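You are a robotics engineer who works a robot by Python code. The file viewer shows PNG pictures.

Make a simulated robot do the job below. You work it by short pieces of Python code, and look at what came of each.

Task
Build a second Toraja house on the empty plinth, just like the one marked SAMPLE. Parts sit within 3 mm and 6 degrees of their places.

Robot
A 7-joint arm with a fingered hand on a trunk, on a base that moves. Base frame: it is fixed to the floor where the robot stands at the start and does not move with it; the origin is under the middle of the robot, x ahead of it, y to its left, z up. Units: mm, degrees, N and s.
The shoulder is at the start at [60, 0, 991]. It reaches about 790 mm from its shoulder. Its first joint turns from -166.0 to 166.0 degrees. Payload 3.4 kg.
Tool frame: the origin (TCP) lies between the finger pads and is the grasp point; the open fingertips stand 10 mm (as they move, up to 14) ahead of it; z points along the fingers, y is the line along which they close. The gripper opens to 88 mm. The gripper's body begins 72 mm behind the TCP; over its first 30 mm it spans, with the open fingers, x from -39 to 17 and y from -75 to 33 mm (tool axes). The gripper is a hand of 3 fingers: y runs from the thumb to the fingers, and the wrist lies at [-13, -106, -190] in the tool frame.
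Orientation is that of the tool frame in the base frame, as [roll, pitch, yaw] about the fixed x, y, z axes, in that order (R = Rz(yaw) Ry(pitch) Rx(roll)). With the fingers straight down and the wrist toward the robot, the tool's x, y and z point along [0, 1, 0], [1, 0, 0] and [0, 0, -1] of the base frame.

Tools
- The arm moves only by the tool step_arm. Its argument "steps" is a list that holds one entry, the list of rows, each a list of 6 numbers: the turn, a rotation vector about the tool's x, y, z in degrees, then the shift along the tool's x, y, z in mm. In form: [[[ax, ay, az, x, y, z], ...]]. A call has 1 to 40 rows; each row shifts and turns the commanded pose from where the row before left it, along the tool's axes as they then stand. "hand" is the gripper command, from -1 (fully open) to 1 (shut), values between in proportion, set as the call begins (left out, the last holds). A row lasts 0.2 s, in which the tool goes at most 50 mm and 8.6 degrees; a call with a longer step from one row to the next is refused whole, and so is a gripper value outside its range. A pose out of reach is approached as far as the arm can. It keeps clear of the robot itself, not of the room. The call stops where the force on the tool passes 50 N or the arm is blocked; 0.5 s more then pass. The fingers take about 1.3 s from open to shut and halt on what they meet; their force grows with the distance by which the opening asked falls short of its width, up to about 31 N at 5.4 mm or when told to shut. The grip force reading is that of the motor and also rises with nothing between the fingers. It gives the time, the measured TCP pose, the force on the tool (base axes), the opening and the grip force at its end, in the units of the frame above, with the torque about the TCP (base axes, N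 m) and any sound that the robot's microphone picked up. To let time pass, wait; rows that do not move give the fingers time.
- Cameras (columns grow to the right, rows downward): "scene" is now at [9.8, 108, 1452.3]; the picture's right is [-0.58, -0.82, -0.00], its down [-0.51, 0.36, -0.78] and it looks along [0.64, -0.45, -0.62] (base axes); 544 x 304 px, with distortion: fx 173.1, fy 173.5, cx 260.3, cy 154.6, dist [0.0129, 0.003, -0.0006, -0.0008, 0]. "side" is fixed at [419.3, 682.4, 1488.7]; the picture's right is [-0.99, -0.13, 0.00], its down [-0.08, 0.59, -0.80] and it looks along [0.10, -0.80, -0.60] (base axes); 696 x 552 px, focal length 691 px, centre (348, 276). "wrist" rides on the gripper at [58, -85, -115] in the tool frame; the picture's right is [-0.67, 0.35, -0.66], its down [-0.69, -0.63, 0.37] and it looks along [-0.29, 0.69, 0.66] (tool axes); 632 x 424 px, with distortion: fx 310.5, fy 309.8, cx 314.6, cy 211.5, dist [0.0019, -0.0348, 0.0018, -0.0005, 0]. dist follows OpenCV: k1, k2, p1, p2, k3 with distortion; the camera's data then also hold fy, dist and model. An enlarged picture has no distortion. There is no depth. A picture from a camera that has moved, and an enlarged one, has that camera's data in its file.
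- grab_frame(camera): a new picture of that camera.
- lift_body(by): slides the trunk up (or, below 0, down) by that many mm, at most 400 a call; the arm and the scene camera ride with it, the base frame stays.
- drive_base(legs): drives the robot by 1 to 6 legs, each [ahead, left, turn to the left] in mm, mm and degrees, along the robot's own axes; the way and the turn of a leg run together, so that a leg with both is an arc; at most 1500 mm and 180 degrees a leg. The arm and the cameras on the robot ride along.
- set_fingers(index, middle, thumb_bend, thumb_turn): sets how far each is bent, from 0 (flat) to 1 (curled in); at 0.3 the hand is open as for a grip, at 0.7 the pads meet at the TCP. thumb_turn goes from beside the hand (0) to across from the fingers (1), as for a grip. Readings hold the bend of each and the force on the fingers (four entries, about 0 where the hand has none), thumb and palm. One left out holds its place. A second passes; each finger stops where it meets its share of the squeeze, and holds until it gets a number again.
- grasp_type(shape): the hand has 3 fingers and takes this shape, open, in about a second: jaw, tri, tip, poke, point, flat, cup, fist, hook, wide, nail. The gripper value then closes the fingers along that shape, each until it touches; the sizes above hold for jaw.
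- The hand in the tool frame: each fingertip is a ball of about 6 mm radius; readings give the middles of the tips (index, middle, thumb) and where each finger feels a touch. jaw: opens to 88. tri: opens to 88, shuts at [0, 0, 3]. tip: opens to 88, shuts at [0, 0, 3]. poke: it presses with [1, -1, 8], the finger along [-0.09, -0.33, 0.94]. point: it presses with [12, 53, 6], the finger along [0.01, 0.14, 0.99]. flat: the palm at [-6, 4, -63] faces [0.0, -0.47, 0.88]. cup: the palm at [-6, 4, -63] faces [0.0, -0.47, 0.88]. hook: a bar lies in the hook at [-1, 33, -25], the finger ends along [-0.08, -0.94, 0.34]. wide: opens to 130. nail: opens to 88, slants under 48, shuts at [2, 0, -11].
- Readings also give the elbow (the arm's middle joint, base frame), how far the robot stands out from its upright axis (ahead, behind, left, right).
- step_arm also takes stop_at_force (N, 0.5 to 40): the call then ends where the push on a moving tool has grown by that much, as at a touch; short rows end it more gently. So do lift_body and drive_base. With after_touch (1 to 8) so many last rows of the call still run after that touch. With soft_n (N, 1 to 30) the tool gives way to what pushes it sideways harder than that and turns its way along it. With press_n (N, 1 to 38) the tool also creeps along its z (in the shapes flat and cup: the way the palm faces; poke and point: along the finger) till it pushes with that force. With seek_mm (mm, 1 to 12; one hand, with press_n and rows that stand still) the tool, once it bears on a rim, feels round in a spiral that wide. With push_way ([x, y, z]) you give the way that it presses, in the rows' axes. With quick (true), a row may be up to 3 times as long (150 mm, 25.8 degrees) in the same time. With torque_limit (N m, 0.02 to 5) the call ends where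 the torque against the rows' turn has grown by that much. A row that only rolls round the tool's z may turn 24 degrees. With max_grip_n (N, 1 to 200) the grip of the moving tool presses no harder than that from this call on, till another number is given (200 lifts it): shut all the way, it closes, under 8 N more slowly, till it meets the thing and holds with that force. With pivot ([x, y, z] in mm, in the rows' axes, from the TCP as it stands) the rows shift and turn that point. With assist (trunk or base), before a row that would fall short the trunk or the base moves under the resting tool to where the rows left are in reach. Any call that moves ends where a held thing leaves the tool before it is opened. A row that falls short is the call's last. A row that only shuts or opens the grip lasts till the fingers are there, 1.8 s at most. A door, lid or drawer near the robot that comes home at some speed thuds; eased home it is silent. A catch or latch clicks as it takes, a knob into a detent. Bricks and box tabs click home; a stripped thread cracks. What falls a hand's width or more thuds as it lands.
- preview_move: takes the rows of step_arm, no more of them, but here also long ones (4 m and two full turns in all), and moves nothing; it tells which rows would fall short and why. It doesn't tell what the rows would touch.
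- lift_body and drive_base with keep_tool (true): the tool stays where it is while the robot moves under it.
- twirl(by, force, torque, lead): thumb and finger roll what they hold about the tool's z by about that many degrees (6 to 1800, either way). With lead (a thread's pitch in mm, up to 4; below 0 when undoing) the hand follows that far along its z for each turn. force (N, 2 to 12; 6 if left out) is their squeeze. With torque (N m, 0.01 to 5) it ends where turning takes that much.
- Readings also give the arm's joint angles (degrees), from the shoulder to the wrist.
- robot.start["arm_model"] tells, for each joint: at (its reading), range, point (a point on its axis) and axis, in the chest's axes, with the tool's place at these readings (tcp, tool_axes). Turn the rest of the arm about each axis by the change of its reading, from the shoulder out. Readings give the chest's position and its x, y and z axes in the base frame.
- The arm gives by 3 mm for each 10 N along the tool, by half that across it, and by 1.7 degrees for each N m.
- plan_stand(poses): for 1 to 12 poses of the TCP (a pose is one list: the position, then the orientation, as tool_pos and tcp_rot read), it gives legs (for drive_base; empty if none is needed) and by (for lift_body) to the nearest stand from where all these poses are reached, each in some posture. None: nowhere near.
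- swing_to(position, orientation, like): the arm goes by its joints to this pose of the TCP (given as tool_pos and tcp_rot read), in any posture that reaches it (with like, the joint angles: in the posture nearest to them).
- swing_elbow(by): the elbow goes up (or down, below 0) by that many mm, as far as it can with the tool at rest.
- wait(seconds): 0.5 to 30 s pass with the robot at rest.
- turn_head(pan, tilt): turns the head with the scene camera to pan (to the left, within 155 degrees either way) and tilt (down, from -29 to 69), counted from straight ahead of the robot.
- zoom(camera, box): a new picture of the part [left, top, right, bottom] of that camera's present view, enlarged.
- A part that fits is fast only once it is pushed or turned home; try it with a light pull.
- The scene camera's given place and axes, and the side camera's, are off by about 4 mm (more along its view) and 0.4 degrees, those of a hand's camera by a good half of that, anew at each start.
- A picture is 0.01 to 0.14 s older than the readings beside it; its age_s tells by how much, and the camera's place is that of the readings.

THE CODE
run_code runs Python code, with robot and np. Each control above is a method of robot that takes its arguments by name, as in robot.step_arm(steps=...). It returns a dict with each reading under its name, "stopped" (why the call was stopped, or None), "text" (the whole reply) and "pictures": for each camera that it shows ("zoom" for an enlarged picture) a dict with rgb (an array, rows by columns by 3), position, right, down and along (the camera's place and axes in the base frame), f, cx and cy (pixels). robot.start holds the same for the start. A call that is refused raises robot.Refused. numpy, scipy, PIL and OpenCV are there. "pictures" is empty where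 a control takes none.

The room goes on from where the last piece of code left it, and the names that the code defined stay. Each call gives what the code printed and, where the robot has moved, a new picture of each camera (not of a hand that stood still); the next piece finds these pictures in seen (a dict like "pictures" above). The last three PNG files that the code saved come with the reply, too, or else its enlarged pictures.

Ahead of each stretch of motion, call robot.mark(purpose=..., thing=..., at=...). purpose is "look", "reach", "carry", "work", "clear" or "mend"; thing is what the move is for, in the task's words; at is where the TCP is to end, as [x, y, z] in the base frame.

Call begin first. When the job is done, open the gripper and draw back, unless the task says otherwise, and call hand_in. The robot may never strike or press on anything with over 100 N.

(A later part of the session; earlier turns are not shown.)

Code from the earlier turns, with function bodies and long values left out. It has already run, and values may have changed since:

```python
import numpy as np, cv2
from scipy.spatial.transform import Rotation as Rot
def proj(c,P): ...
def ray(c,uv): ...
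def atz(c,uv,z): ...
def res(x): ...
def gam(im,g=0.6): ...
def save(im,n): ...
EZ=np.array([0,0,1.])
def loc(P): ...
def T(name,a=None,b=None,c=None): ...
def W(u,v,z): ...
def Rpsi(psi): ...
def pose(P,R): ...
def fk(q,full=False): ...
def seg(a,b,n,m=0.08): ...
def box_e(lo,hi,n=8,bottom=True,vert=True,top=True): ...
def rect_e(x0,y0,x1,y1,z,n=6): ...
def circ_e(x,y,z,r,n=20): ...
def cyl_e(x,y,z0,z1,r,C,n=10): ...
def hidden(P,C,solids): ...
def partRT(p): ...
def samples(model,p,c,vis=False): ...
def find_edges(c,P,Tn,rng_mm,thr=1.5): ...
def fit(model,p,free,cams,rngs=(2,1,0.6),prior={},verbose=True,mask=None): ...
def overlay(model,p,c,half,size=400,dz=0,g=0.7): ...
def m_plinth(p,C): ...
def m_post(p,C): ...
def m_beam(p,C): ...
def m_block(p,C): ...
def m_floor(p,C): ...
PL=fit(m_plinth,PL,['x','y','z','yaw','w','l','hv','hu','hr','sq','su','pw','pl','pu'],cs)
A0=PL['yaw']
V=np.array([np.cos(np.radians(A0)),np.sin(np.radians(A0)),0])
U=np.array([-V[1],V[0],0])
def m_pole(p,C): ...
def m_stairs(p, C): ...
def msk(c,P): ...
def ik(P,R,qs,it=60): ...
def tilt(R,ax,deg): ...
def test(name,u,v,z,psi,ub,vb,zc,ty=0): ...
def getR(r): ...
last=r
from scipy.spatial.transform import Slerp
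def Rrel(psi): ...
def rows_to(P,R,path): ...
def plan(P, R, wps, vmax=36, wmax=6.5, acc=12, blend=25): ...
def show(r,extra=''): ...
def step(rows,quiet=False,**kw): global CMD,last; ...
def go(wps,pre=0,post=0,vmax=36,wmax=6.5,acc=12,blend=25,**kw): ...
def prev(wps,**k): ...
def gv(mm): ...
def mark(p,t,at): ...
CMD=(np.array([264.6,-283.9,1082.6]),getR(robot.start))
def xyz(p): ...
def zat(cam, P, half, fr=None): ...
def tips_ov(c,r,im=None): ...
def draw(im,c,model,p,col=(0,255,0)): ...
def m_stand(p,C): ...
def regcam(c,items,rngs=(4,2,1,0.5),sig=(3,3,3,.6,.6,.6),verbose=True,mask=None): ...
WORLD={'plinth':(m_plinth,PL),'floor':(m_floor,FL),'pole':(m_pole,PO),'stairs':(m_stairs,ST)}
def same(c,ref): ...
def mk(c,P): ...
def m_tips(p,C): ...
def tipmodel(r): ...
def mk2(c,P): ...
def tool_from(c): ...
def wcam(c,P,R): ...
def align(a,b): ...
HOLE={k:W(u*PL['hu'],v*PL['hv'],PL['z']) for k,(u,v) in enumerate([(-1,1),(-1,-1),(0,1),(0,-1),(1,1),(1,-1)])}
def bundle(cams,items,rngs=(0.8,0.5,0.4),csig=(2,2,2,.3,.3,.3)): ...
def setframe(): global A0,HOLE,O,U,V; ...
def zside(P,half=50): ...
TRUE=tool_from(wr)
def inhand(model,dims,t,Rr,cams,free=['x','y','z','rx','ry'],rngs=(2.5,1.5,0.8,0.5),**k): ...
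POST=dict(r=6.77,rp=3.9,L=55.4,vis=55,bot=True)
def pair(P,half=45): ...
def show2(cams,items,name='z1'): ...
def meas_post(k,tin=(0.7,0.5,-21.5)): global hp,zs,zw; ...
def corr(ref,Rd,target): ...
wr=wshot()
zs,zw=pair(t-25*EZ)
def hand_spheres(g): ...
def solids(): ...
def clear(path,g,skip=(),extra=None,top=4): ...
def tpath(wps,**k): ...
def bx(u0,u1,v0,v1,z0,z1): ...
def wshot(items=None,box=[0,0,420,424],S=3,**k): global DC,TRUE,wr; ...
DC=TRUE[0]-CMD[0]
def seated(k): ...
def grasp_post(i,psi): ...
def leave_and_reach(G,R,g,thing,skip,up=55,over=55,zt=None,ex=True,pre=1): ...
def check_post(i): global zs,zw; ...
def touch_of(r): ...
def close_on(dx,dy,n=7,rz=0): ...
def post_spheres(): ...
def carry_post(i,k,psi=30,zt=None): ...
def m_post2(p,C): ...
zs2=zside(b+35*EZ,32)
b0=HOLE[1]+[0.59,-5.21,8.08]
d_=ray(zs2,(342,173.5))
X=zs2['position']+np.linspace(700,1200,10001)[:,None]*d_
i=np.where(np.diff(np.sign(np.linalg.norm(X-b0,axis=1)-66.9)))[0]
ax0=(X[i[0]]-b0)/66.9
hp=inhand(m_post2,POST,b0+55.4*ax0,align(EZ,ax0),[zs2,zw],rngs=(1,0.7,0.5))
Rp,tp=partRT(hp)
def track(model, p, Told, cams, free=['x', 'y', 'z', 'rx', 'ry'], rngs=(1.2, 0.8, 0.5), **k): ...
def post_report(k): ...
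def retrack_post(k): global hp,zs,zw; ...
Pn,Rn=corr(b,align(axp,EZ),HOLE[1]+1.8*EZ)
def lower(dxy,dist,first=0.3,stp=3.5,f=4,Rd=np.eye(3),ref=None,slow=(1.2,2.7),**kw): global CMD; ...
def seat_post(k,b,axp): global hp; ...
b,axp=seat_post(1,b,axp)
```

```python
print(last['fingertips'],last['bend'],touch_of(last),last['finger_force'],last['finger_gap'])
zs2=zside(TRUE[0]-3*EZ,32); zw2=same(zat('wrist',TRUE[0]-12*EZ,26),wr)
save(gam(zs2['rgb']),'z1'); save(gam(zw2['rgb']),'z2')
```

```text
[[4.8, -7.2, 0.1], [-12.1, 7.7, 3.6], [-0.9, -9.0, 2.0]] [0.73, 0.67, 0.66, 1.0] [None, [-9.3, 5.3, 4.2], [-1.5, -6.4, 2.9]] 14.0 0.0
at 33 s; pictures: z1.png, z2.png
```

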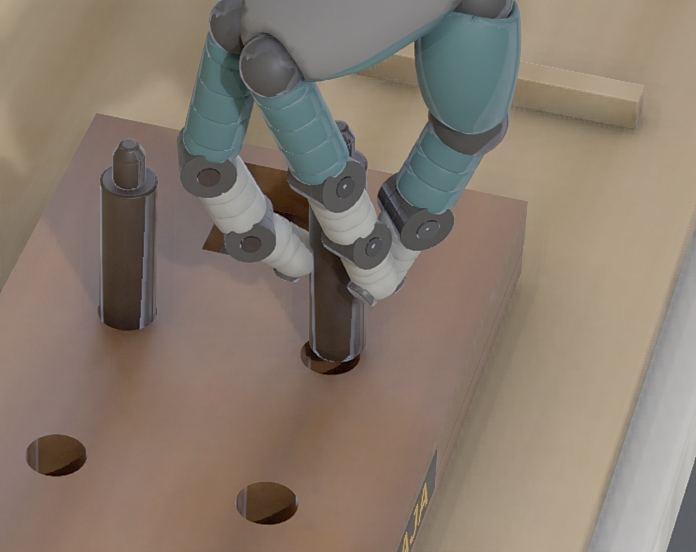

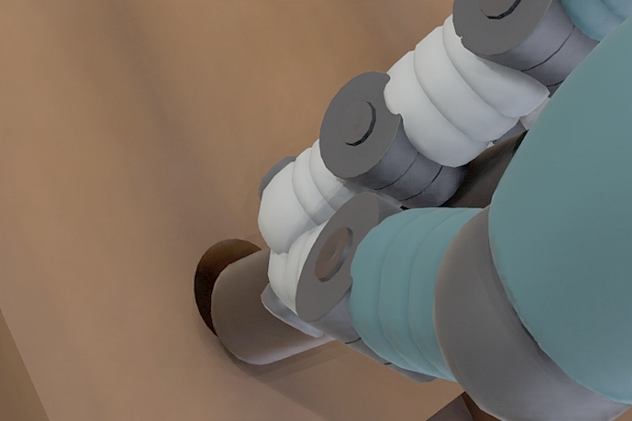

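```python
b0=atz(zs2,(337,345),821.6); print(b0-HOLE[1], atz(zw2,(250,305),821.6)-HOLE[1])
b0=(b0+atz(zw2,(250,305),821.6))/2
d_=ray(zs2,(342,125)); X=zs2['position']+np.linspace(700,1200,10001)[:,None]*d_; i=np.where(np.diff(np.sign(np.linalg.norm(X-b0,axis=1)-66.9)))[0]
ax0=(X[i[0]]-b0)/66.9; print(ax0)
def mk(c,P):
    uv=proj(c,P)
    if c is zs2: return (uv[:,1]>305)|((uv[:,0]<322)&(uv[:,1]>215))|((uv[:,0]>341)&(uv[:,1]<165))
    return (uv[:,0]<265)|((uv[:,1]>338)&(uv[:,0]<325))|((uv[:,0]>470)&(uv[:,0]<520)&(uv[:,1]<170))
hp=inhand(m_post2,POST,b0+55.4*ax0,align(EZ,ax0),[zs2,zw2],rngs=(1.5,1,0.7,0.5),mask=mk); zs,zw=zs2,zw2; b,axp=post_report(1)
```

```text
[-1.55 -3.35  0.34] [-0.18 -2.15  0.34]
[ 0.01 -0.03  1.  ]
x=0.61(0.06) y=1.02(0.20) z=1.13(0.16) rx=-1.19(0.18) ry=1.22(0.09) | n 70 med 0.11 in 0.91
bottom-hole [-1.42 -2.92  1.51] tilt [ 1.91 -0.56] top z 878.1 at tips [-7.63 -1.92  1.93]
at 33 s; pictures: z1.png
```

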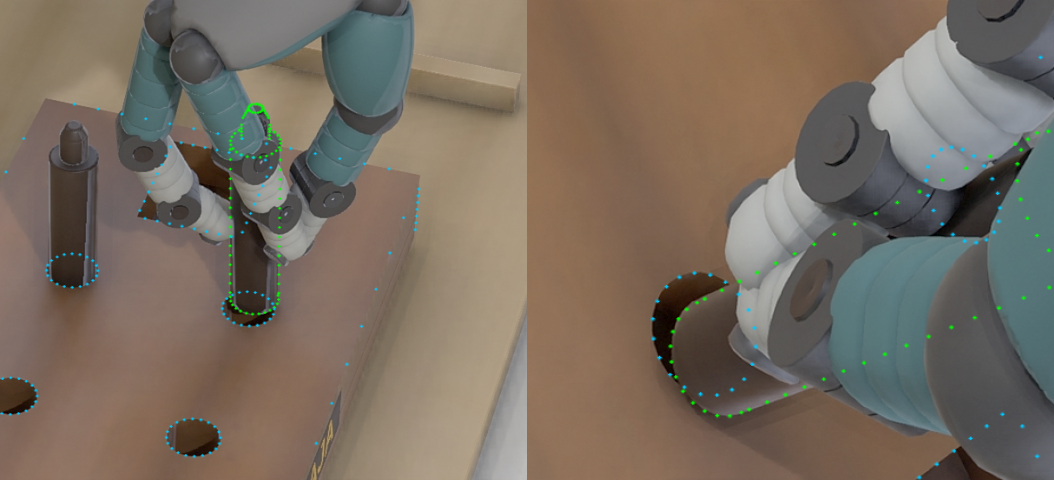

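```python
Pn,Rn=corr(b,align(axp,EZ),HOLE[1]+1.3*EZ)
r=step(rows_to(*CMD,[(Pn,Rn)]))
Told=TRUE; wshot(verbose=False); zs2=zside(TRUE[0]-3*EZ,32); zw2=same(zat('wrist',TRUE[0]-12*EZ,26),wr); zs,zw=zs2,zw2
hp=track(m_post2,hp,Told,[zs,zw],mask=mk); b,axp=post_report(1); print(last['fingertips'],last['finger forces'])
```

```text
t 33.5 pos [453.0, -70.5, 851.3] loc [-49.72 -26.3  851.3 ] rot [175.5, -1.1, 108.6] F [-0.9, -0.1, -0.8] gap 0.0 grip 13.4 stop: None err [0.14 1.38 3.35] [ 0.06  0.2  -0.19]
   > joints allow a turn about the tool's z of: [360.0, -180.0]
true loc [-47.64 -27.72 853.49] -reading [-0.99  2.31  2.19] -cmd [-0.85  3.69  5.53] rot-cmd [ 0.18  0.2  -0.15]
x=-1.11(0.10) y=1.55(0.10) z=0.60(0.11) rx=-0.94(0.15) ry=-1.07(0.17) | n 37 med 0.13 in 0.73
bottom-hole [0.16 0.26 2.2 ] tilt [-0.84  0.94] top z 878.8 at tips [-6.37 -2.09  1.34]
[[6.2, -6.7, 0.4], [-9.5, 2.2, 3.1], [-1.7, -1.0, 0.3]] [0.0, 0.0, 0.0, 0.0, 0.0, 0.1]
at 34 s; pictures: scene, wrist, side, z1.png
```

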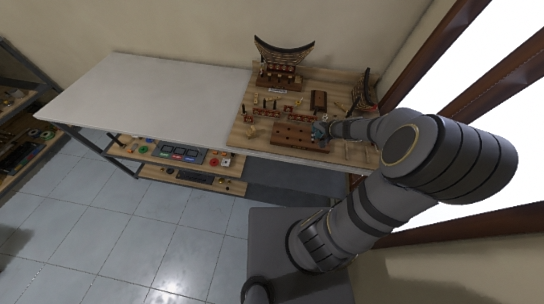

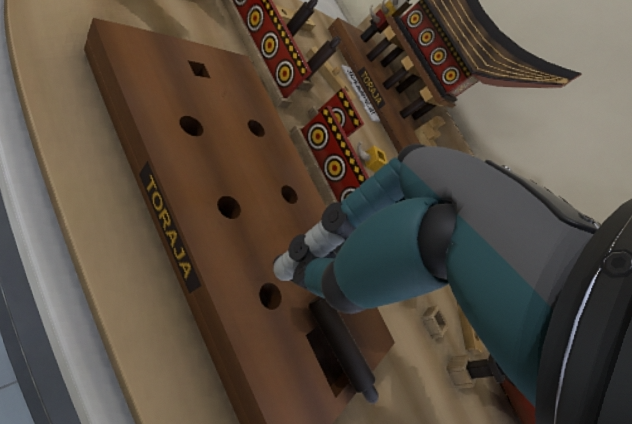

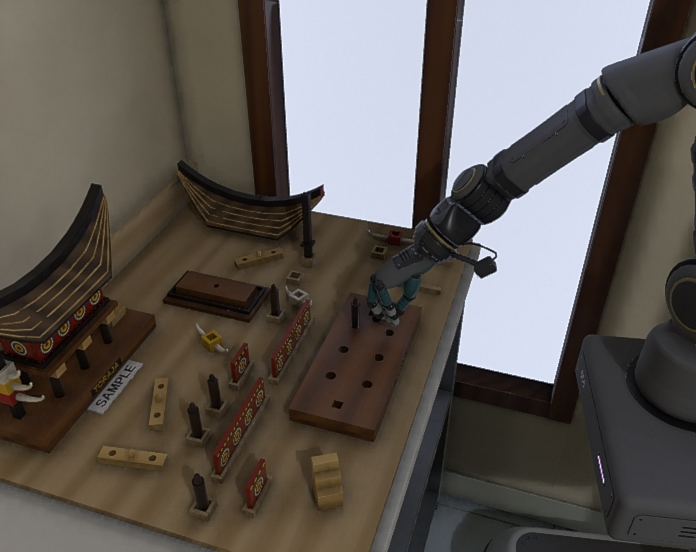

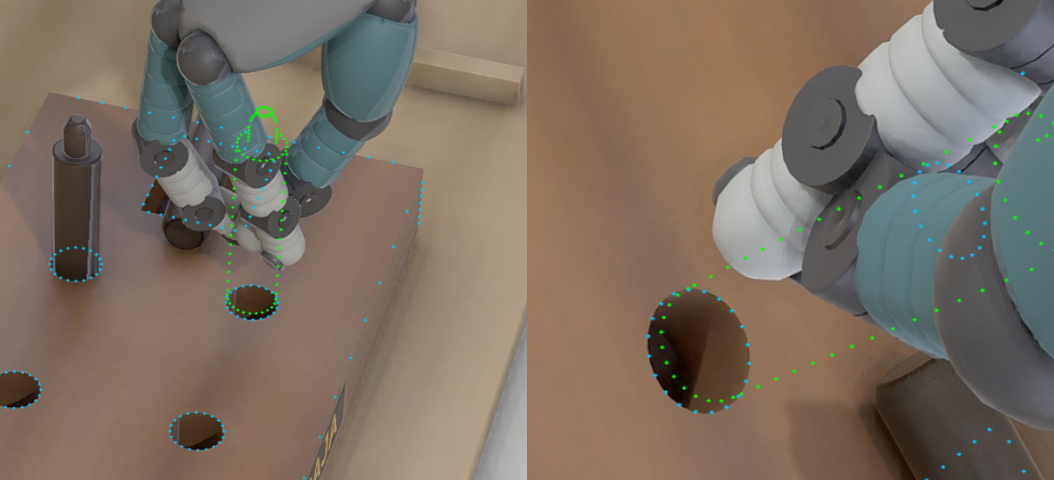

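```python
zs=zside(W(-100,0,828),50); zw=same(zat('wrist',W(-105,0,828),45),wr); zc=zat('scene',W(-100,0,828),60)
save(gam(zs['rgb']),'z1'); save(gam(zw['rgb']),'z2'); save(gam(zc['rgb']),'z3')
```

```text
at 34 s; pictures: z1.png, z2.png, z3.png
```

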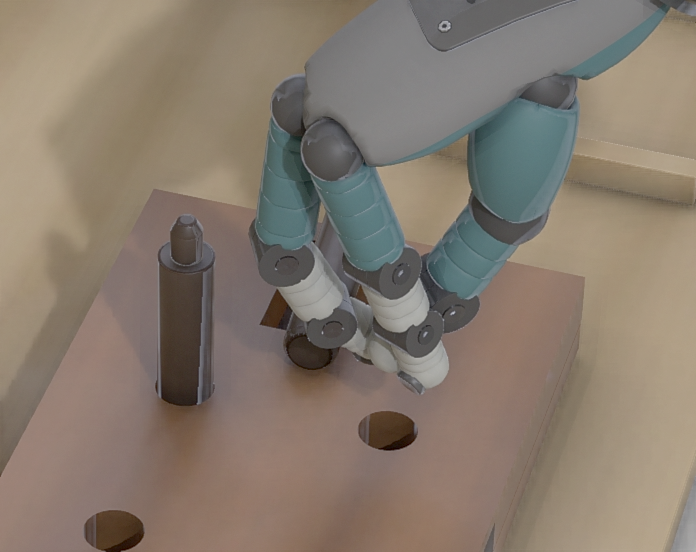

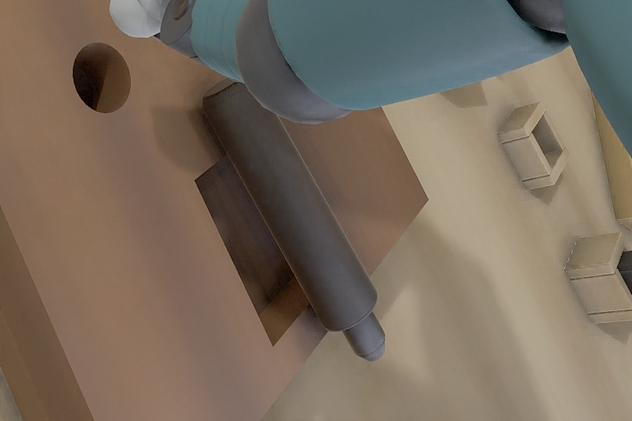

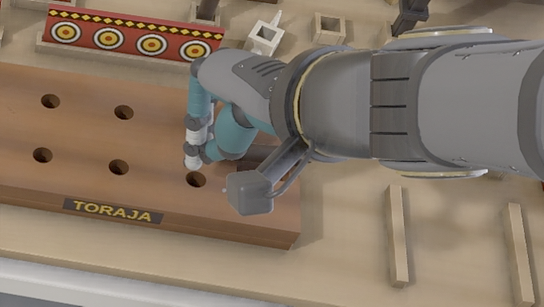

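```python
b0=atz(zs,(309,349),828); t0_=atz(zw,(371,349),828); print(loc(b0),loc(t0_),np.linalg.norm(b0-t0_))
ax0=(t0_-b0)/np.linalg.norm(t0_-b0)
def mk(c,P):
    uv=proj(c,P)
    return (uv[:,1]>335) if c is zs else (uv[:,1]>125)|(uv[:,0]<225)
lp=inhand(m_post2,POST,t0_-11.5*ax0,align(EZ,ax0),[zs,zw],rngs=(1.5,1,0.7,0.5),mask=mk)
Rp,tp=partRT(lp); lax=Rp[:,2]; lb=tp-55.4*lax; print('foot',loc(lb),'shoulder',loc(tp))
show2([zs,zw],[(m_post2,lp)])
hz=lax*[1,1,0]; hz/=np.linalg.norm(hz)
yv=np.cross(EZ,hz); yv*=np.sign(yv@V)
al=np.radians(45); zt=-np.sin(al)*hz-np.cos(al)*EZ; Rg=np.c_[np.cross(yv,zt),yv,zt]
Gp=lb+36*lax-Rg@np.array([0,0,3])
print(loc(Gp),pose(Gp,Rg))
# placing pose: the post's axis turned upright, hand coming from the robot's side
def place_R(az):
    Rd=align(lax,EZ); Rn=Rd@Rg; a=np.degrees(np.arctan2(Rn[1,2],Rn[0,2]))
    return Rot.from_euler('z',A0+az-a,degrees=True).as_matrix()@Rn
chest=np.array(last['chest position'])
q,e=ik(Gp-chest,Rg,last['joint angles']); print(q,e)
for az in (-90,-60,-30,0,20):
    Rn=place_R(az); Pn=HOLE[1]+EZ*(36-13.6); q2,e=ik(Pn-chest,Rn,q); print(az,q2,round(e,1),end=' '); clear([(Pn,Rn)],14)
```

```text
[-70.33  -1.34 828.  ] [-133.96    3.71  828.  ] 63.82976157548541
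x=-0.30(0.11) y=0.72(0.13) z=1.45(0.07) rx=-1.22(0.14) ry=-0.38(0.11) | n 99 med 0.18 in 0.72
foot [-68.72  -1.34 827.55] shoulder [-123.97    2.53  828.68]
[-106.74    1.32  830.41] [468.97033840275265, -131.81309987542747, 830.4079912123548, 180.0, -44.99999999999999, 82.7655155295114]
[ 63.63  36.93  24.47 109.53  63.62  46.13 -72.21] 0.0001869576033344827
-90 [ -21.4    18.67  -10.05  127.14   95.69  -45.69 -101.85] 0.0 clear: plinth 10.5 (0/1 s14), P0 11.1 (0/1 s19), table 35.9 (0/1 s14), LW1 92.4 (0/1 s19)
-60 [ -79.59   41.94  -81.02  142.6   159.91   19.74 -172.  ] 0.0 clear: plinth 10.5 (0/1 s14), P0 20.7 (0/1 s24), table 35.9 (0/1 s14), LW1 102.7 (0/1 s22)
-30 [   4.03    5.47  -13.31  144.14  136.51   29.43 -172.  ] 139.5 clear: plinth 10.5 (0/1 s14), P0 25.4 (0/1 s29), table 35.9 (0/1 s14), LW1 107.4 (0/1 s29)
0 [  99.13   41.58   72.69  132.72   43.01   18.94 -172.  ] 0.0 clear: plinth 10.5 (0/1 s14), P0 32.0 (0/1 s29), table 35.9 (0/1 s14), rail1 107.8 (0/1 s64)
20 [  88.14   41.27   60.88  119.63   30.15   42.04 -172.  ] 0.0 clear: plinth 10.5 (0/1 s14), P0 34.2 (0/1 s44), table 35.9 (0/1 s14), rail1 75.0 (0/1 s64)
at 34 s; pictures: z1.png
```

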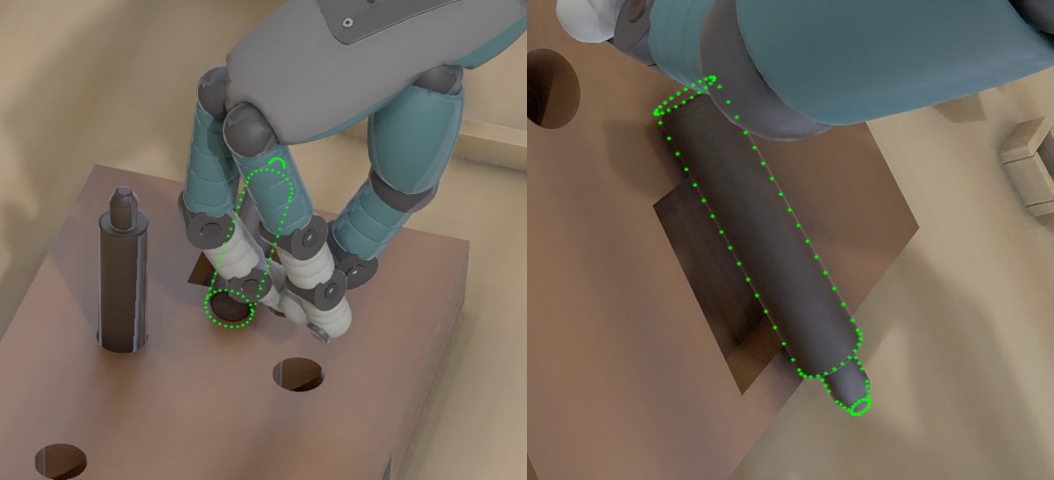

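```python
WORLD.pop('p5',None)
DC=np.array([-1.0,3.9,DC[2]-0.8])
pre=Gp-DC+np.array([0,0,22])-zt*12
wps=[(CMD[0]+12*EZ,CMD[1]),(pre+[0,15,8],None),(pre,Rg)]
clear(tpath(wps,blend=12),20)
mark('mend','fallen post',Gp-DC)
r=go(wps,blend=12,hand=gv(30))
r=robot.grasp_type(shape='tip'); last=r; print(r['fingertips'],r['finger_gap'],r['joint angles'])
wshot()
zs,zw=pair(TRUE[0],75); tr=dict(tool_pos=TRUE[0],tcp_rot=pose(*TRUE)[3:],fingertips=last['fingertips'])
show2([zs,zw],[(m_post2,lp),(m_tips,tipmodel(tr))])
```

```text
clear: P0 11.2 (4/19 s23), plinth 24.9 (18/19 s29), table 50.3 (18/19 s29), window 69.4 (18/19 s59)
t 36.3 pos [469.7, -141.1, 859.9] loc [-115.7     3.85  859.9 ] rot [179.5, -44.9, 83.1] F [0.7, 0.0, -0.4] gap 31.0 grip 0.0 stop: None err [0.8  3.03 3.74] [-0.14 -0.34 -0.02]
   > joints allow a turn about the tool's z of: [150.0, -110.0]
[[0.9, 49.2, 2.6], [-8.2, -2.9, -35.9], [0.4, -48.6, 1.8]] 77.9 [63.6, 33.2, 23.6, 108.0, 61.5, 49.4, -67.3]
cam d [-0.18 -1.7  -0.35 -0.08 -0.08 -0.  ] sd [0.03 0.03 0.03 0.01 0.   0.  ] n 1774 med 0.10 in 0.82
true loc [-114.56    2.4   862.27] -reading [-1.3   1.51  2.47] -cmd [-0.4   4.44  6.11] rot-cmd [-0.11 -0.25 -0.06]
at 45 s; pictures: scene, wrist, side, z1.png
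```

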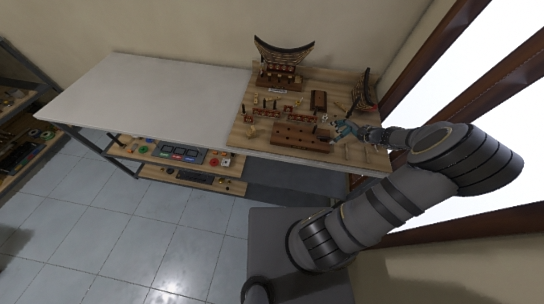

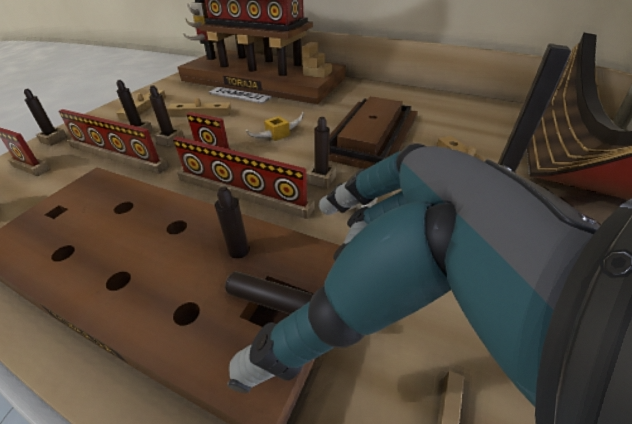

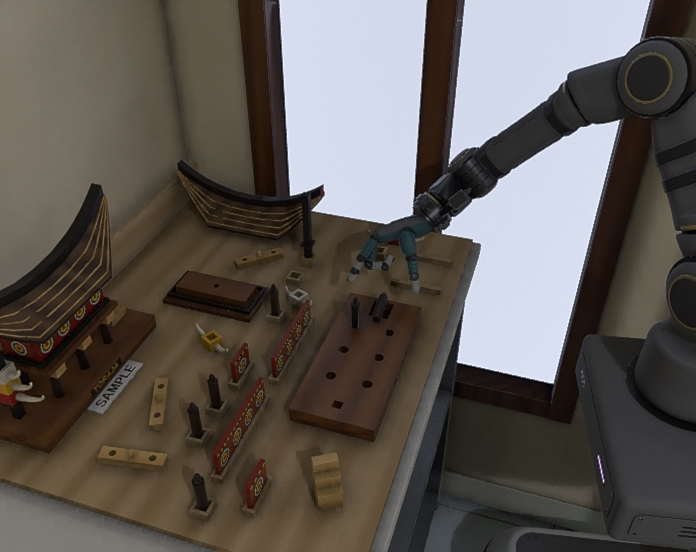

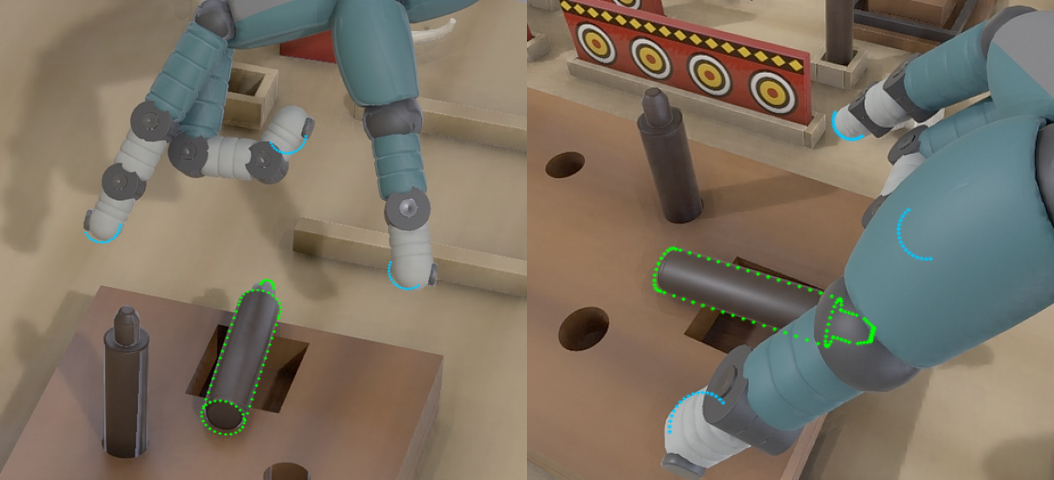

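```python
Told=TRUE
zsa=zside(lb+28*lax,35)
lp=inhand(m_post2,POST,tp,Rp,[zsa,zw],rngs=(1,0.7,0.5),mask=lambda c,P:np.ones(len(P),bool) if c is zsa else (P-lb)@lax<36)
Rp,tp=partRT(lp); lax=Rp[:,2]; lb=tp-55.4*lax; print('foot',loc(lb),'shoulder',loc(tp))
pin=lb+42*lax; pin[2]=821.26+6.75
Gp=pin-Rg@np.array([0.5,0,2.8])
tgt=Gp-DC; wps=[(tgt+10*EZ-zt*3,Rg),(tgt,Rg)]
r=go(wps,pre=1,vmax=14,acc=6,blend=6,hand=gv(28)); print(r['fingertips'])
wshot()
zs,zw=pair(TRUE[0],32); tr=dict(tool_pos=TRUE[0],tcp_rot=pose(*TRUE)[3:],fingertips=last['fingertips'])
def heights():
    for t in (last['fingertips'][0],last['fingertips'][2]):
        P=TRUE[0]+TRUE[1]@np.array(t); print('tip: along %.1f across %.1f above axis %.2f'%((P-lb)@lax,(P-pin)@yv,P[2]-pin[2]))
heights()
tm=tipmodel(tr); tm.update(tips=[last['fingertips'][0],last['fingertips'][2]],dirs=[(0,-.3,1),(0,.4,1)],r=6.0)
tm=fit(m_tips,tm,['x','y','z','r'],[zs,zw],(1.5,1,0.6),prior=dict(x=1,y=1,z=1,r=.3))
show2([zs,zw],[(m_post2,lp),(m_tips,tm)])
```

```text
x=0.63(0.05) y=-0.88(0.09) z=0.56(0.07) rx=0.32(0.10) ry=0.42(0.09) | n 110 med 0.17 in 0.70
foot [-69.28  -1.02 827.03] shoulder [-124.5     3.3   827.89]
t 50.6 pos [470.3, -141.3, 827.6] loc [-115.78    4.48  827.6 ] rot [179.5, -44.9, 83.0] F [0.2, -0.8, 2.5] gap 26.7 grip 0.1 stop: None err [1.17 1.77 4.08] [-0.14 -0.34 -0.12]
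   > touch: [[-3.6, 21.1, 9.9], -, [-3.7, -23.1, 8.6]]
   > joints allow a turn about the tool's z of: [160.0, -110.0]
[[1.1, 20.1, 4.5], [-7.1, -3.5, -39.9], [1.3, -21.4, 2.0]]
cam d [ 1.14 -1.27 -0.16 -0.07 -0.08  0.02] sd [0.03 0.03 0.03 0.01 0.   0.  ] n 1676 med 0.10 in 0.80
true loc [-114.07    3.32  830.59] -reading [-0.8   1.91  2.99] -cmd [0.37 3.68 7.07] rot-cmd [-0.09 -0.26 -0.07]
tip: along 41.2 across 21.0 above axis 0.27
tip: along 42.5 across -20.5 above axis 1.98
x=-0.17(0.07) y=0.13(0.06) z=-0.53(0.12) r=6.52(0.08) | n 61 med 0.15 in 0.69
at 51 s; pictures: scene, wrist, side, z1.png
```

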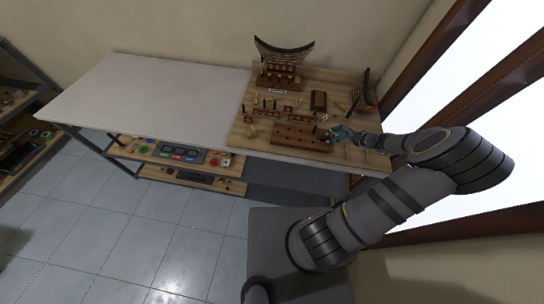

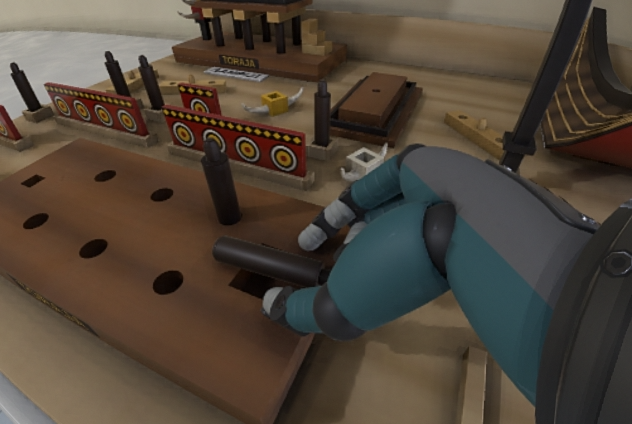

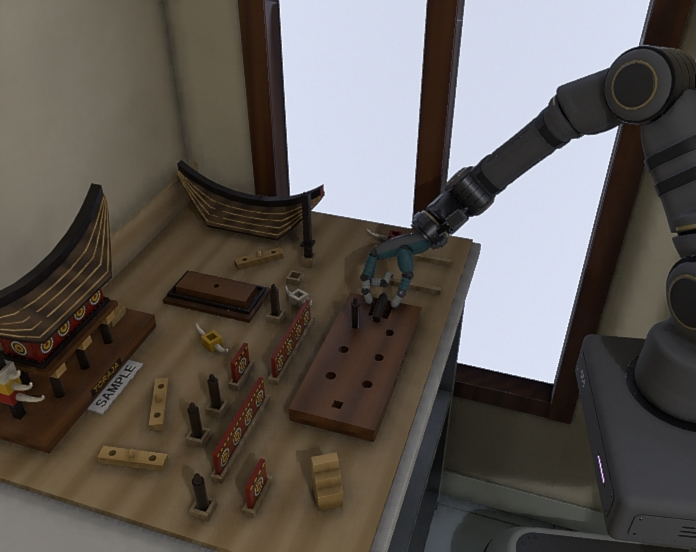

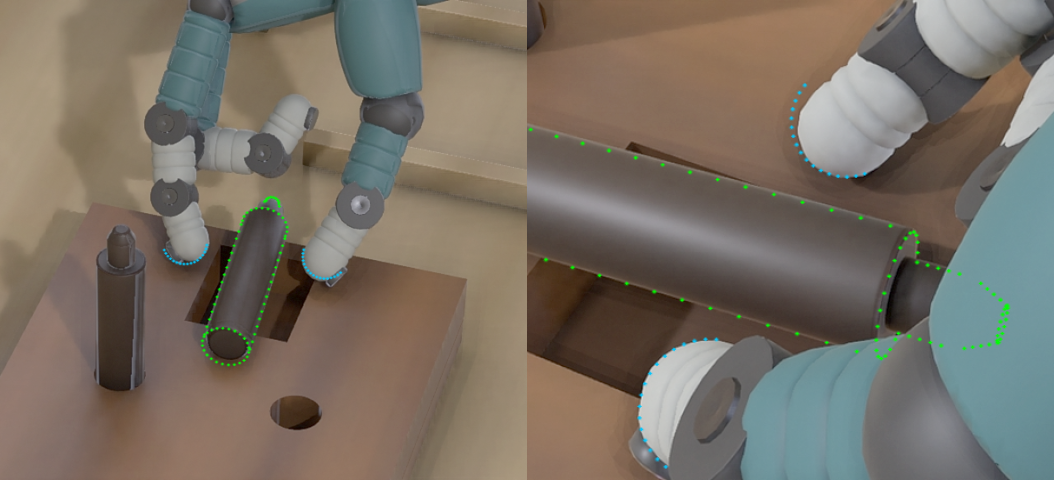

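```python
r=step([[0.]*6],hand=1.0,max_grip_n=5); print(r['fingertips'],r['finger forces'])
wshot(); heights()
for t in touch_of(r) or []:
    if t: P=TRUE[0]+TRUE[1]@np.array(t); print('touch: along %.1f across %.1f above axis %.2f'%((P-lb)@lax,(P-pin)@yv,P[2]-pin[2]))
zs,zw=pair(TRUE[0]-10*lax,35); show2([zs,zw],[(m_post2,lp)])
```

```text
t 51.5 pos [469.7, -139.2, 827.4] loc [-113.84    3.48  827.4 ] rot [179.5, -44.9, 83.0] F [0.0, 0.2, 0.7] gap 10.7 grip 4.3 stop: None err [0.57 3.87 3.88] [-0.14 -0.34 -0.12]
   > mean force: [0.57, -0.42, 3.19]
   > touch: [[-0.1, 6.8, 3.8], -, [0.1, -8.2, 3.7]]
   > joints allow a turn about the tool's z of: [160.0, -110.0]
[[1.3, 10.7, 3.9], [-7.1, -3.5, -39.9], [-0.7, -12.7, 3.3]] [1.2, 0.0, 0.0, 0.1, 1.2, 0.0]
cam d [ 0.17  0.99  0.74 -0.02 -0.04 -0.03] sd [0.03 0.03 0.03 0.01 0.   0.  ] n 1672 med 0.10 in 0.80
true loc [-114.18    3.22  829.33] -reading [-0.33 -0.28  1.93] -cmd [0.24 3.59 5.81] rot-cmd [-0.14 -0.32 -0.07]
tip: along 41.5 across 11.5 above axis -0.46
tip: along 43.1 across -11.9 above axis -1.59
touch: along 42.5 across 7.6 above axis -1.40
touch: along 42.3 across -7.4 above axis -1.28
at 51 s; pictures: scene, wrist, side, z1.png
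```

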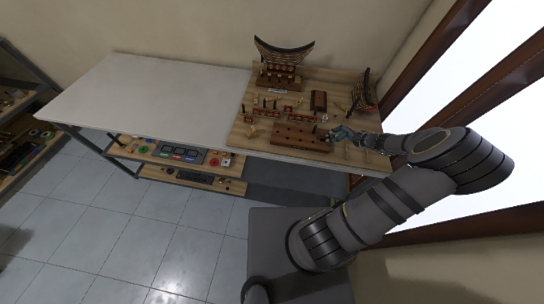

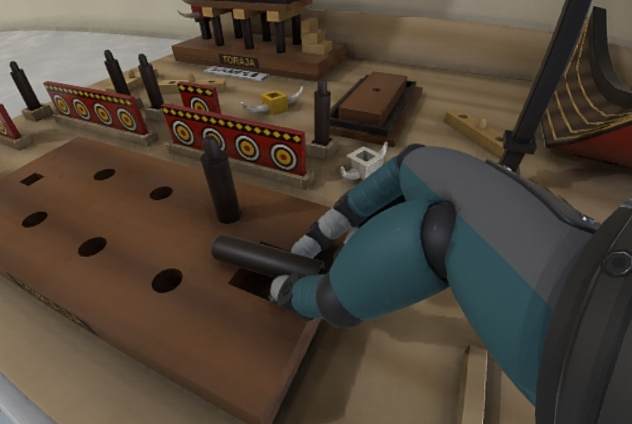

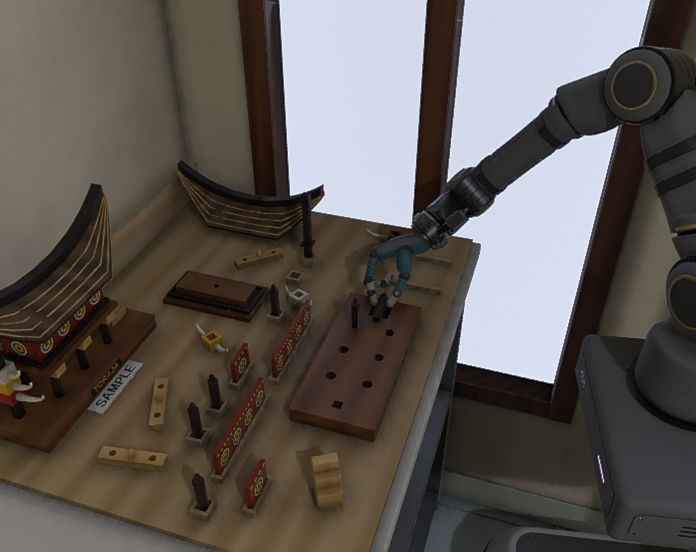

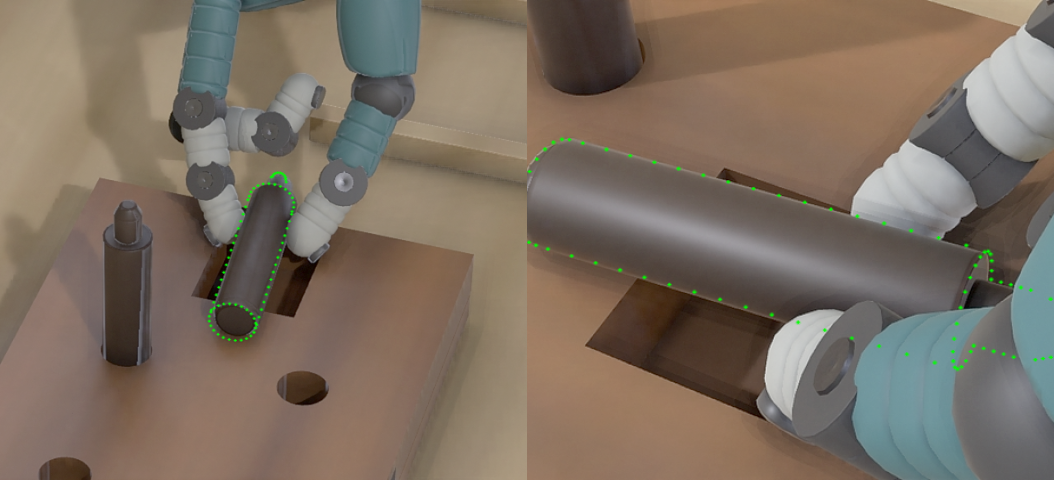

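```python
Tg=TRUE; lb2=lb.copy(); lb2[2]=828.0; lax2=hz=lax*[1,1,0]/np.linalg.norm(lax[:2])
hp=dict(POST); hp.update(x=0,y=0,z=0,rx=0,ry=0,yaw=0,R0=align(EZ,lax2),t0=lb2+55.4*lax2)
Rd=align(lax2,EZ); Rd=Rot.from_euler('z',6,degrees=True).as_matrix()@Rd
Pn,Rn=corr(lb2,Rd,HOLE[1]+6*EZ)
P=CMD[0]; R1=Slerp([0,1],Rot.from_matrix([CMD[1],Rn]))(0.08).as_matrix()
wps=[(P+14*EZ,R1),(P*0.7+Pn*0.3+[-8,0,32],None),(Pn+[0,-8,6],None),(Pn,Rn)]
path=tpath(wps,blend=10); fo=Tg[1].T@(lb2-Tg[0])
print('foot heights',np.array([(a+b_@fo)[2] for a,b_ in path])[::3].round(0))
clear(path,14,skip=('plinth',),extra=np.array([[*(fo*k),7] for k in (0.4,0.7,1)]))
rows=rows_to(*CMD,plan(*CMD,wps,blend=10,wmax=7)); print(len(rows),robot.preview_move(steps=[rows])['text'])
```

```text
foot heights [831. 837. 837. 839. 840. 840. 838. 835. 834. 832. 827.]
clear: P0 17.0 (0/31 s67), table 24.5 (30/31 s67), rail1 67.3 (0/31 s18), window 76.5 (0/31 s59)
16 every row is in reach
fingertips at the last pose, as now bent (base frame): [[465.0, -78.0, 866.0], [451.0, -52.0, 903.0], [441.0, -78.0, 867.0]]
at 51 s; pictures: scene, wrist, side
```

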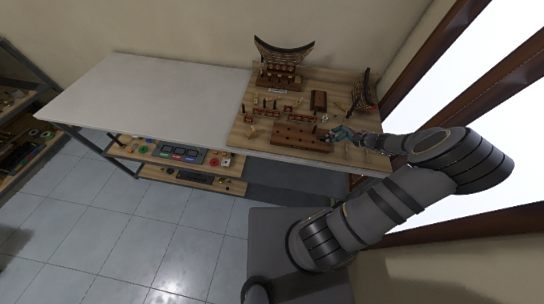

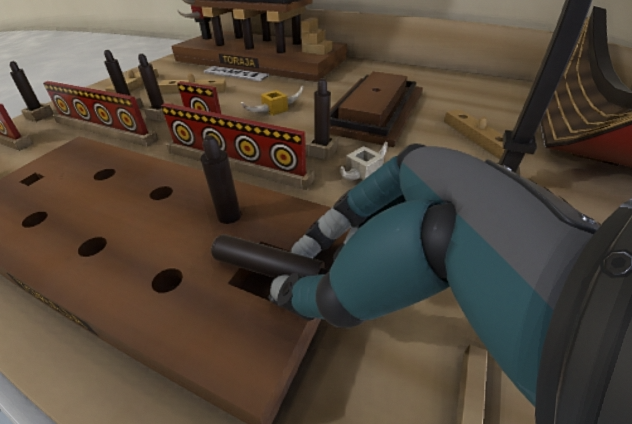

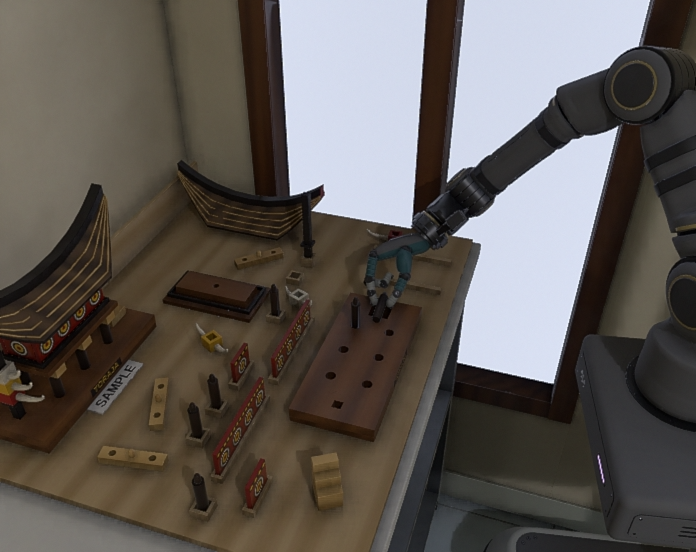

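```python
mark('mend','fallen post',Pn-20*EZ)
r=step(rows); print(r['fingertips'],r['finger forces'],r['joint angles'])
Told=Tg; wshot(); zs,zw=pair(TRUE[0]-20*EZ,48); hp=track(m_post2,hp,Told,[zs,zw],rngs=(3,2,1,0.6)); b,axp=post_report(1)
```

```text
t 55.5 pos [454.0, -76.8, 869.5] loc [-55.7  -24.09 869.5 ] rot [179.3, 45.0, 88.6] F [-0.3, -0.8, 0.4] gap 10.3 grip 4.6 stop: None err [1.08 1.02 2.95] [-0.   -0.04 -0.13]
   > touch: [[1.3, 5.2, 3.0], -, [-0.2, -7.9, 2.5]]
   > joints allow a turn about the tool's z of: [200.0, -20.0]
[[1.0, 9.0, 3.0], [-7.4, -3.1, -47.1], [-0.4, -12.4, 2.2]] [4.0, 0.0, 0.0, 0.0, 4.1, 0.0] [-19.5, 10.5, -9.8, 133.2, -94.4, 40.7, 76.1]
cam d [-0.34  0.69 -0.64  0.06  0.06  0.04] sd [0.03 0.04 0.03 0.01 0.01 0.  ] n 1119 med 0.12 in 0.79
true loc [-53.49 -26.23 872.43] -reading [-1.67  2.59  2.93] -cmd [-0.59  3.61  5.89] rot-cmd [ 0.01 -0.11 -0.07]
x=0.18(0.06) y=-1.18(0.13) z=-0.68(0.06) rx=0.22(0.18) ry=2.12(0.11) | n 111 med 0.19 in 0.68
bottom-hole [-2.57 -1.03  5.43] tilt [ 2.08 -0.12] top z 882.1 at tips [10.53 -1.58 14.01]
at 55 s; pictures: scene, wrist, side, z1.png
```

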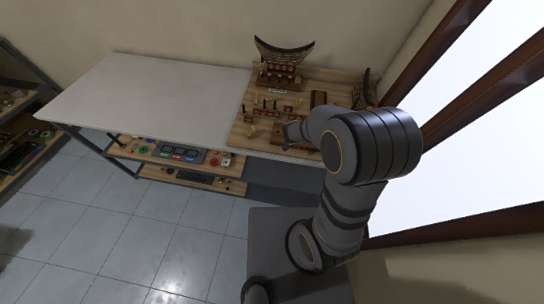

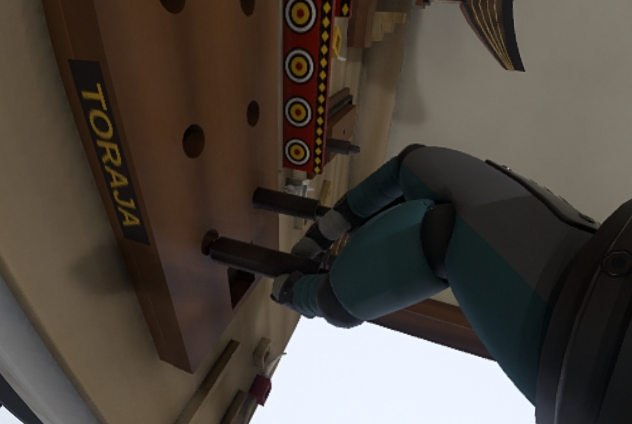

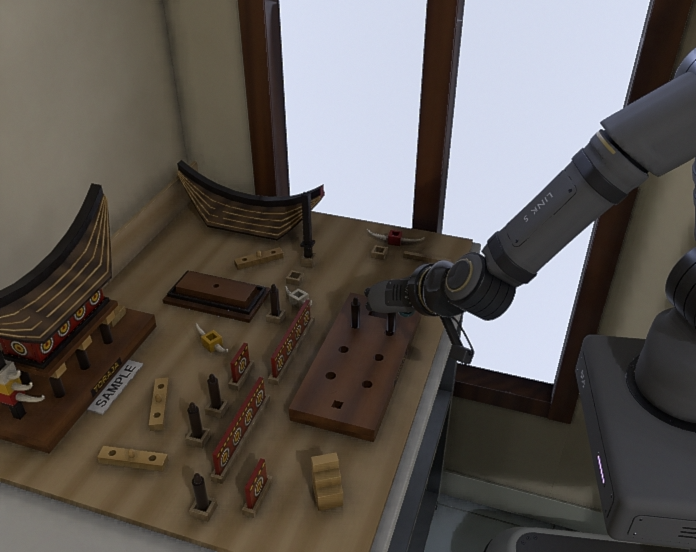

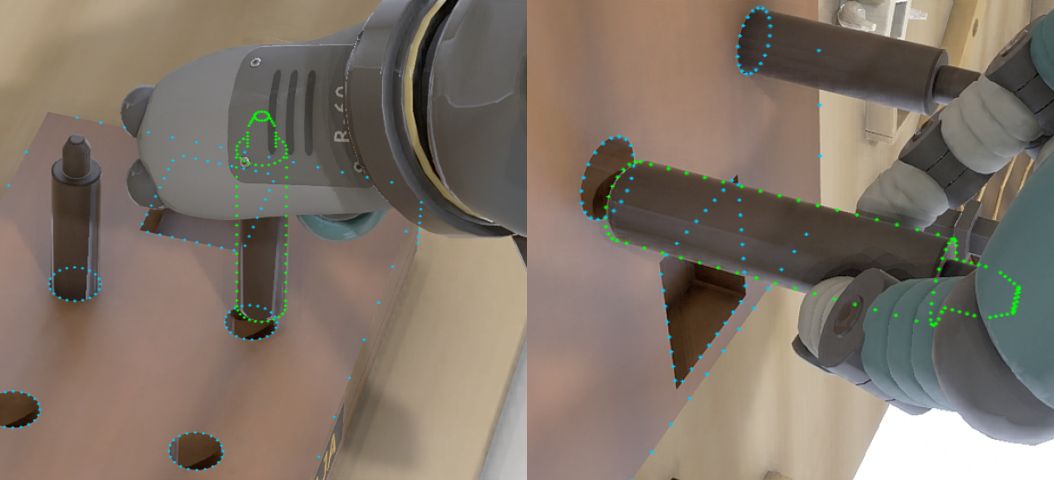

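```python
def m_post2(p,C):
    r,L,rp=p['r'],p['L'],p['rp']
    E=cyl_e(0,0,-min(p.get('vis',36),L-2),-1,r,C,24)+circ_e(0,0,0,r,24)+cyl_e(0,0,1,6,rp,C,5)+circ_e(0,0,p['ph'],p['rt'],16)
    S=[('c',0,0,-L+p.get('fc',1.5),0,r),('c',0,0,0,p['pc'],rp)]
    if p.get('bot'): E+=circ_e(0,0,-L+p.get('fc',1.5),r,24)
    return E,S
zs=zside(TRUE[0]-35*EZ,25)
def mk(c,P):
    uv=proj(c,P)
    return (uv[:,1]>185) if c is zs else (P[:,2]<852)|((P[:,2]<880)&((P-TRUE[0])@U>2))
hp=track(m_post2,hp,TRUE,[zs,zw],rngs=(2,1.5,1,0.6),mask=mk); b,axp=post_report(1)
```

```text
x=-0.84(0.13) y=1.19(0.26) z=-0.40(0.14) rx=-0.72(0.39) ry=-0.86(0.19) | n 90 med 0.11 in 0.84
bottom-hole [-2.64 -0.55  5.05] tilt [1.15 0.52] top z 881.7 at tips [11.35 -2.13 13.71]
at 55 s; pictures: z1.png
```

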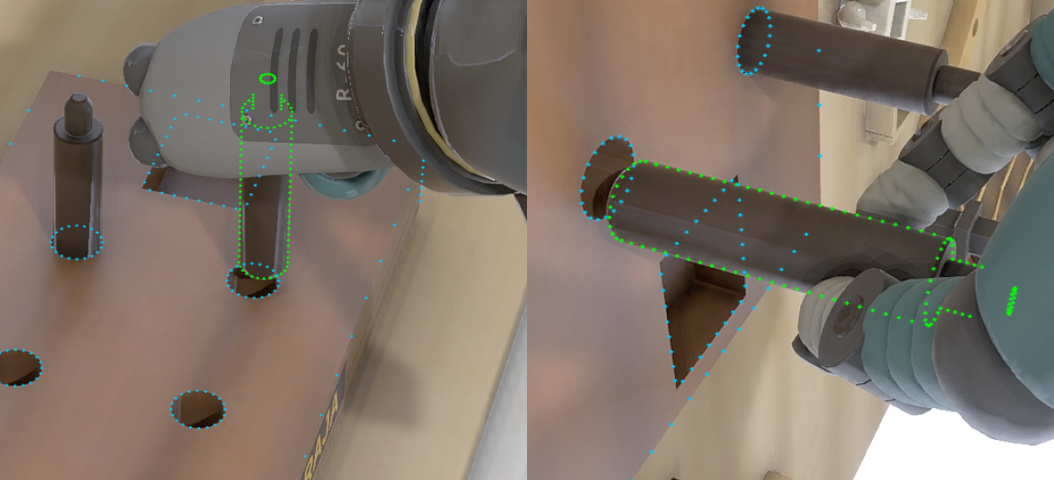

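```python
r=lower((HOLE[1]-b)[:2],5.05+13.6+2.5,first=1.0,slow=(2.5,4.5),f=3,Rd=align(axp,EZ),ref=b)
Told=TRUE; wshot(verbose=False); zs,zw=pair(TRUE[0]-12*EZ,40); hp.update(vis=38,bot=False)
hp=track(m_post2,hp,Told,[zw],free=['z'],rngs=(2,1,0.6),mask=lambda c,P:((P-TRUE[0])@U>0)); b,axp=post_report(1); print(last['fingertips'])
```

```text
t 58.1 went down 20.6 of 21.15 F [-0.1, 0.2, 1.3] fingers [4.3, 0.1, 0.1, 0.0, 4.1, 0.1] stop: stopped in row 8: the force on the tool changed by as much a []
true loc [-52.82 -25.19 852.44] -reading [-1.22  1.14  3.54] -cmd [-1.15  3.93  6.49] rot-cmd [-0.14  0.03 -0.06]
z=1.49(0.06) | n 36 med 0.21 in 0.94
bottom-hole [ -0.66   0.2  -13.51] tilt [0.14 0.15] top z 863.1 at tips [10.31 -2.08 12.65]
[[1.1, 9.9, 3.1], [-6.6, -2.1, -47.9], [-0.1, -11.8, 2.5]]
at 58 s; pictures: scene, wrist, side, z1.png
```

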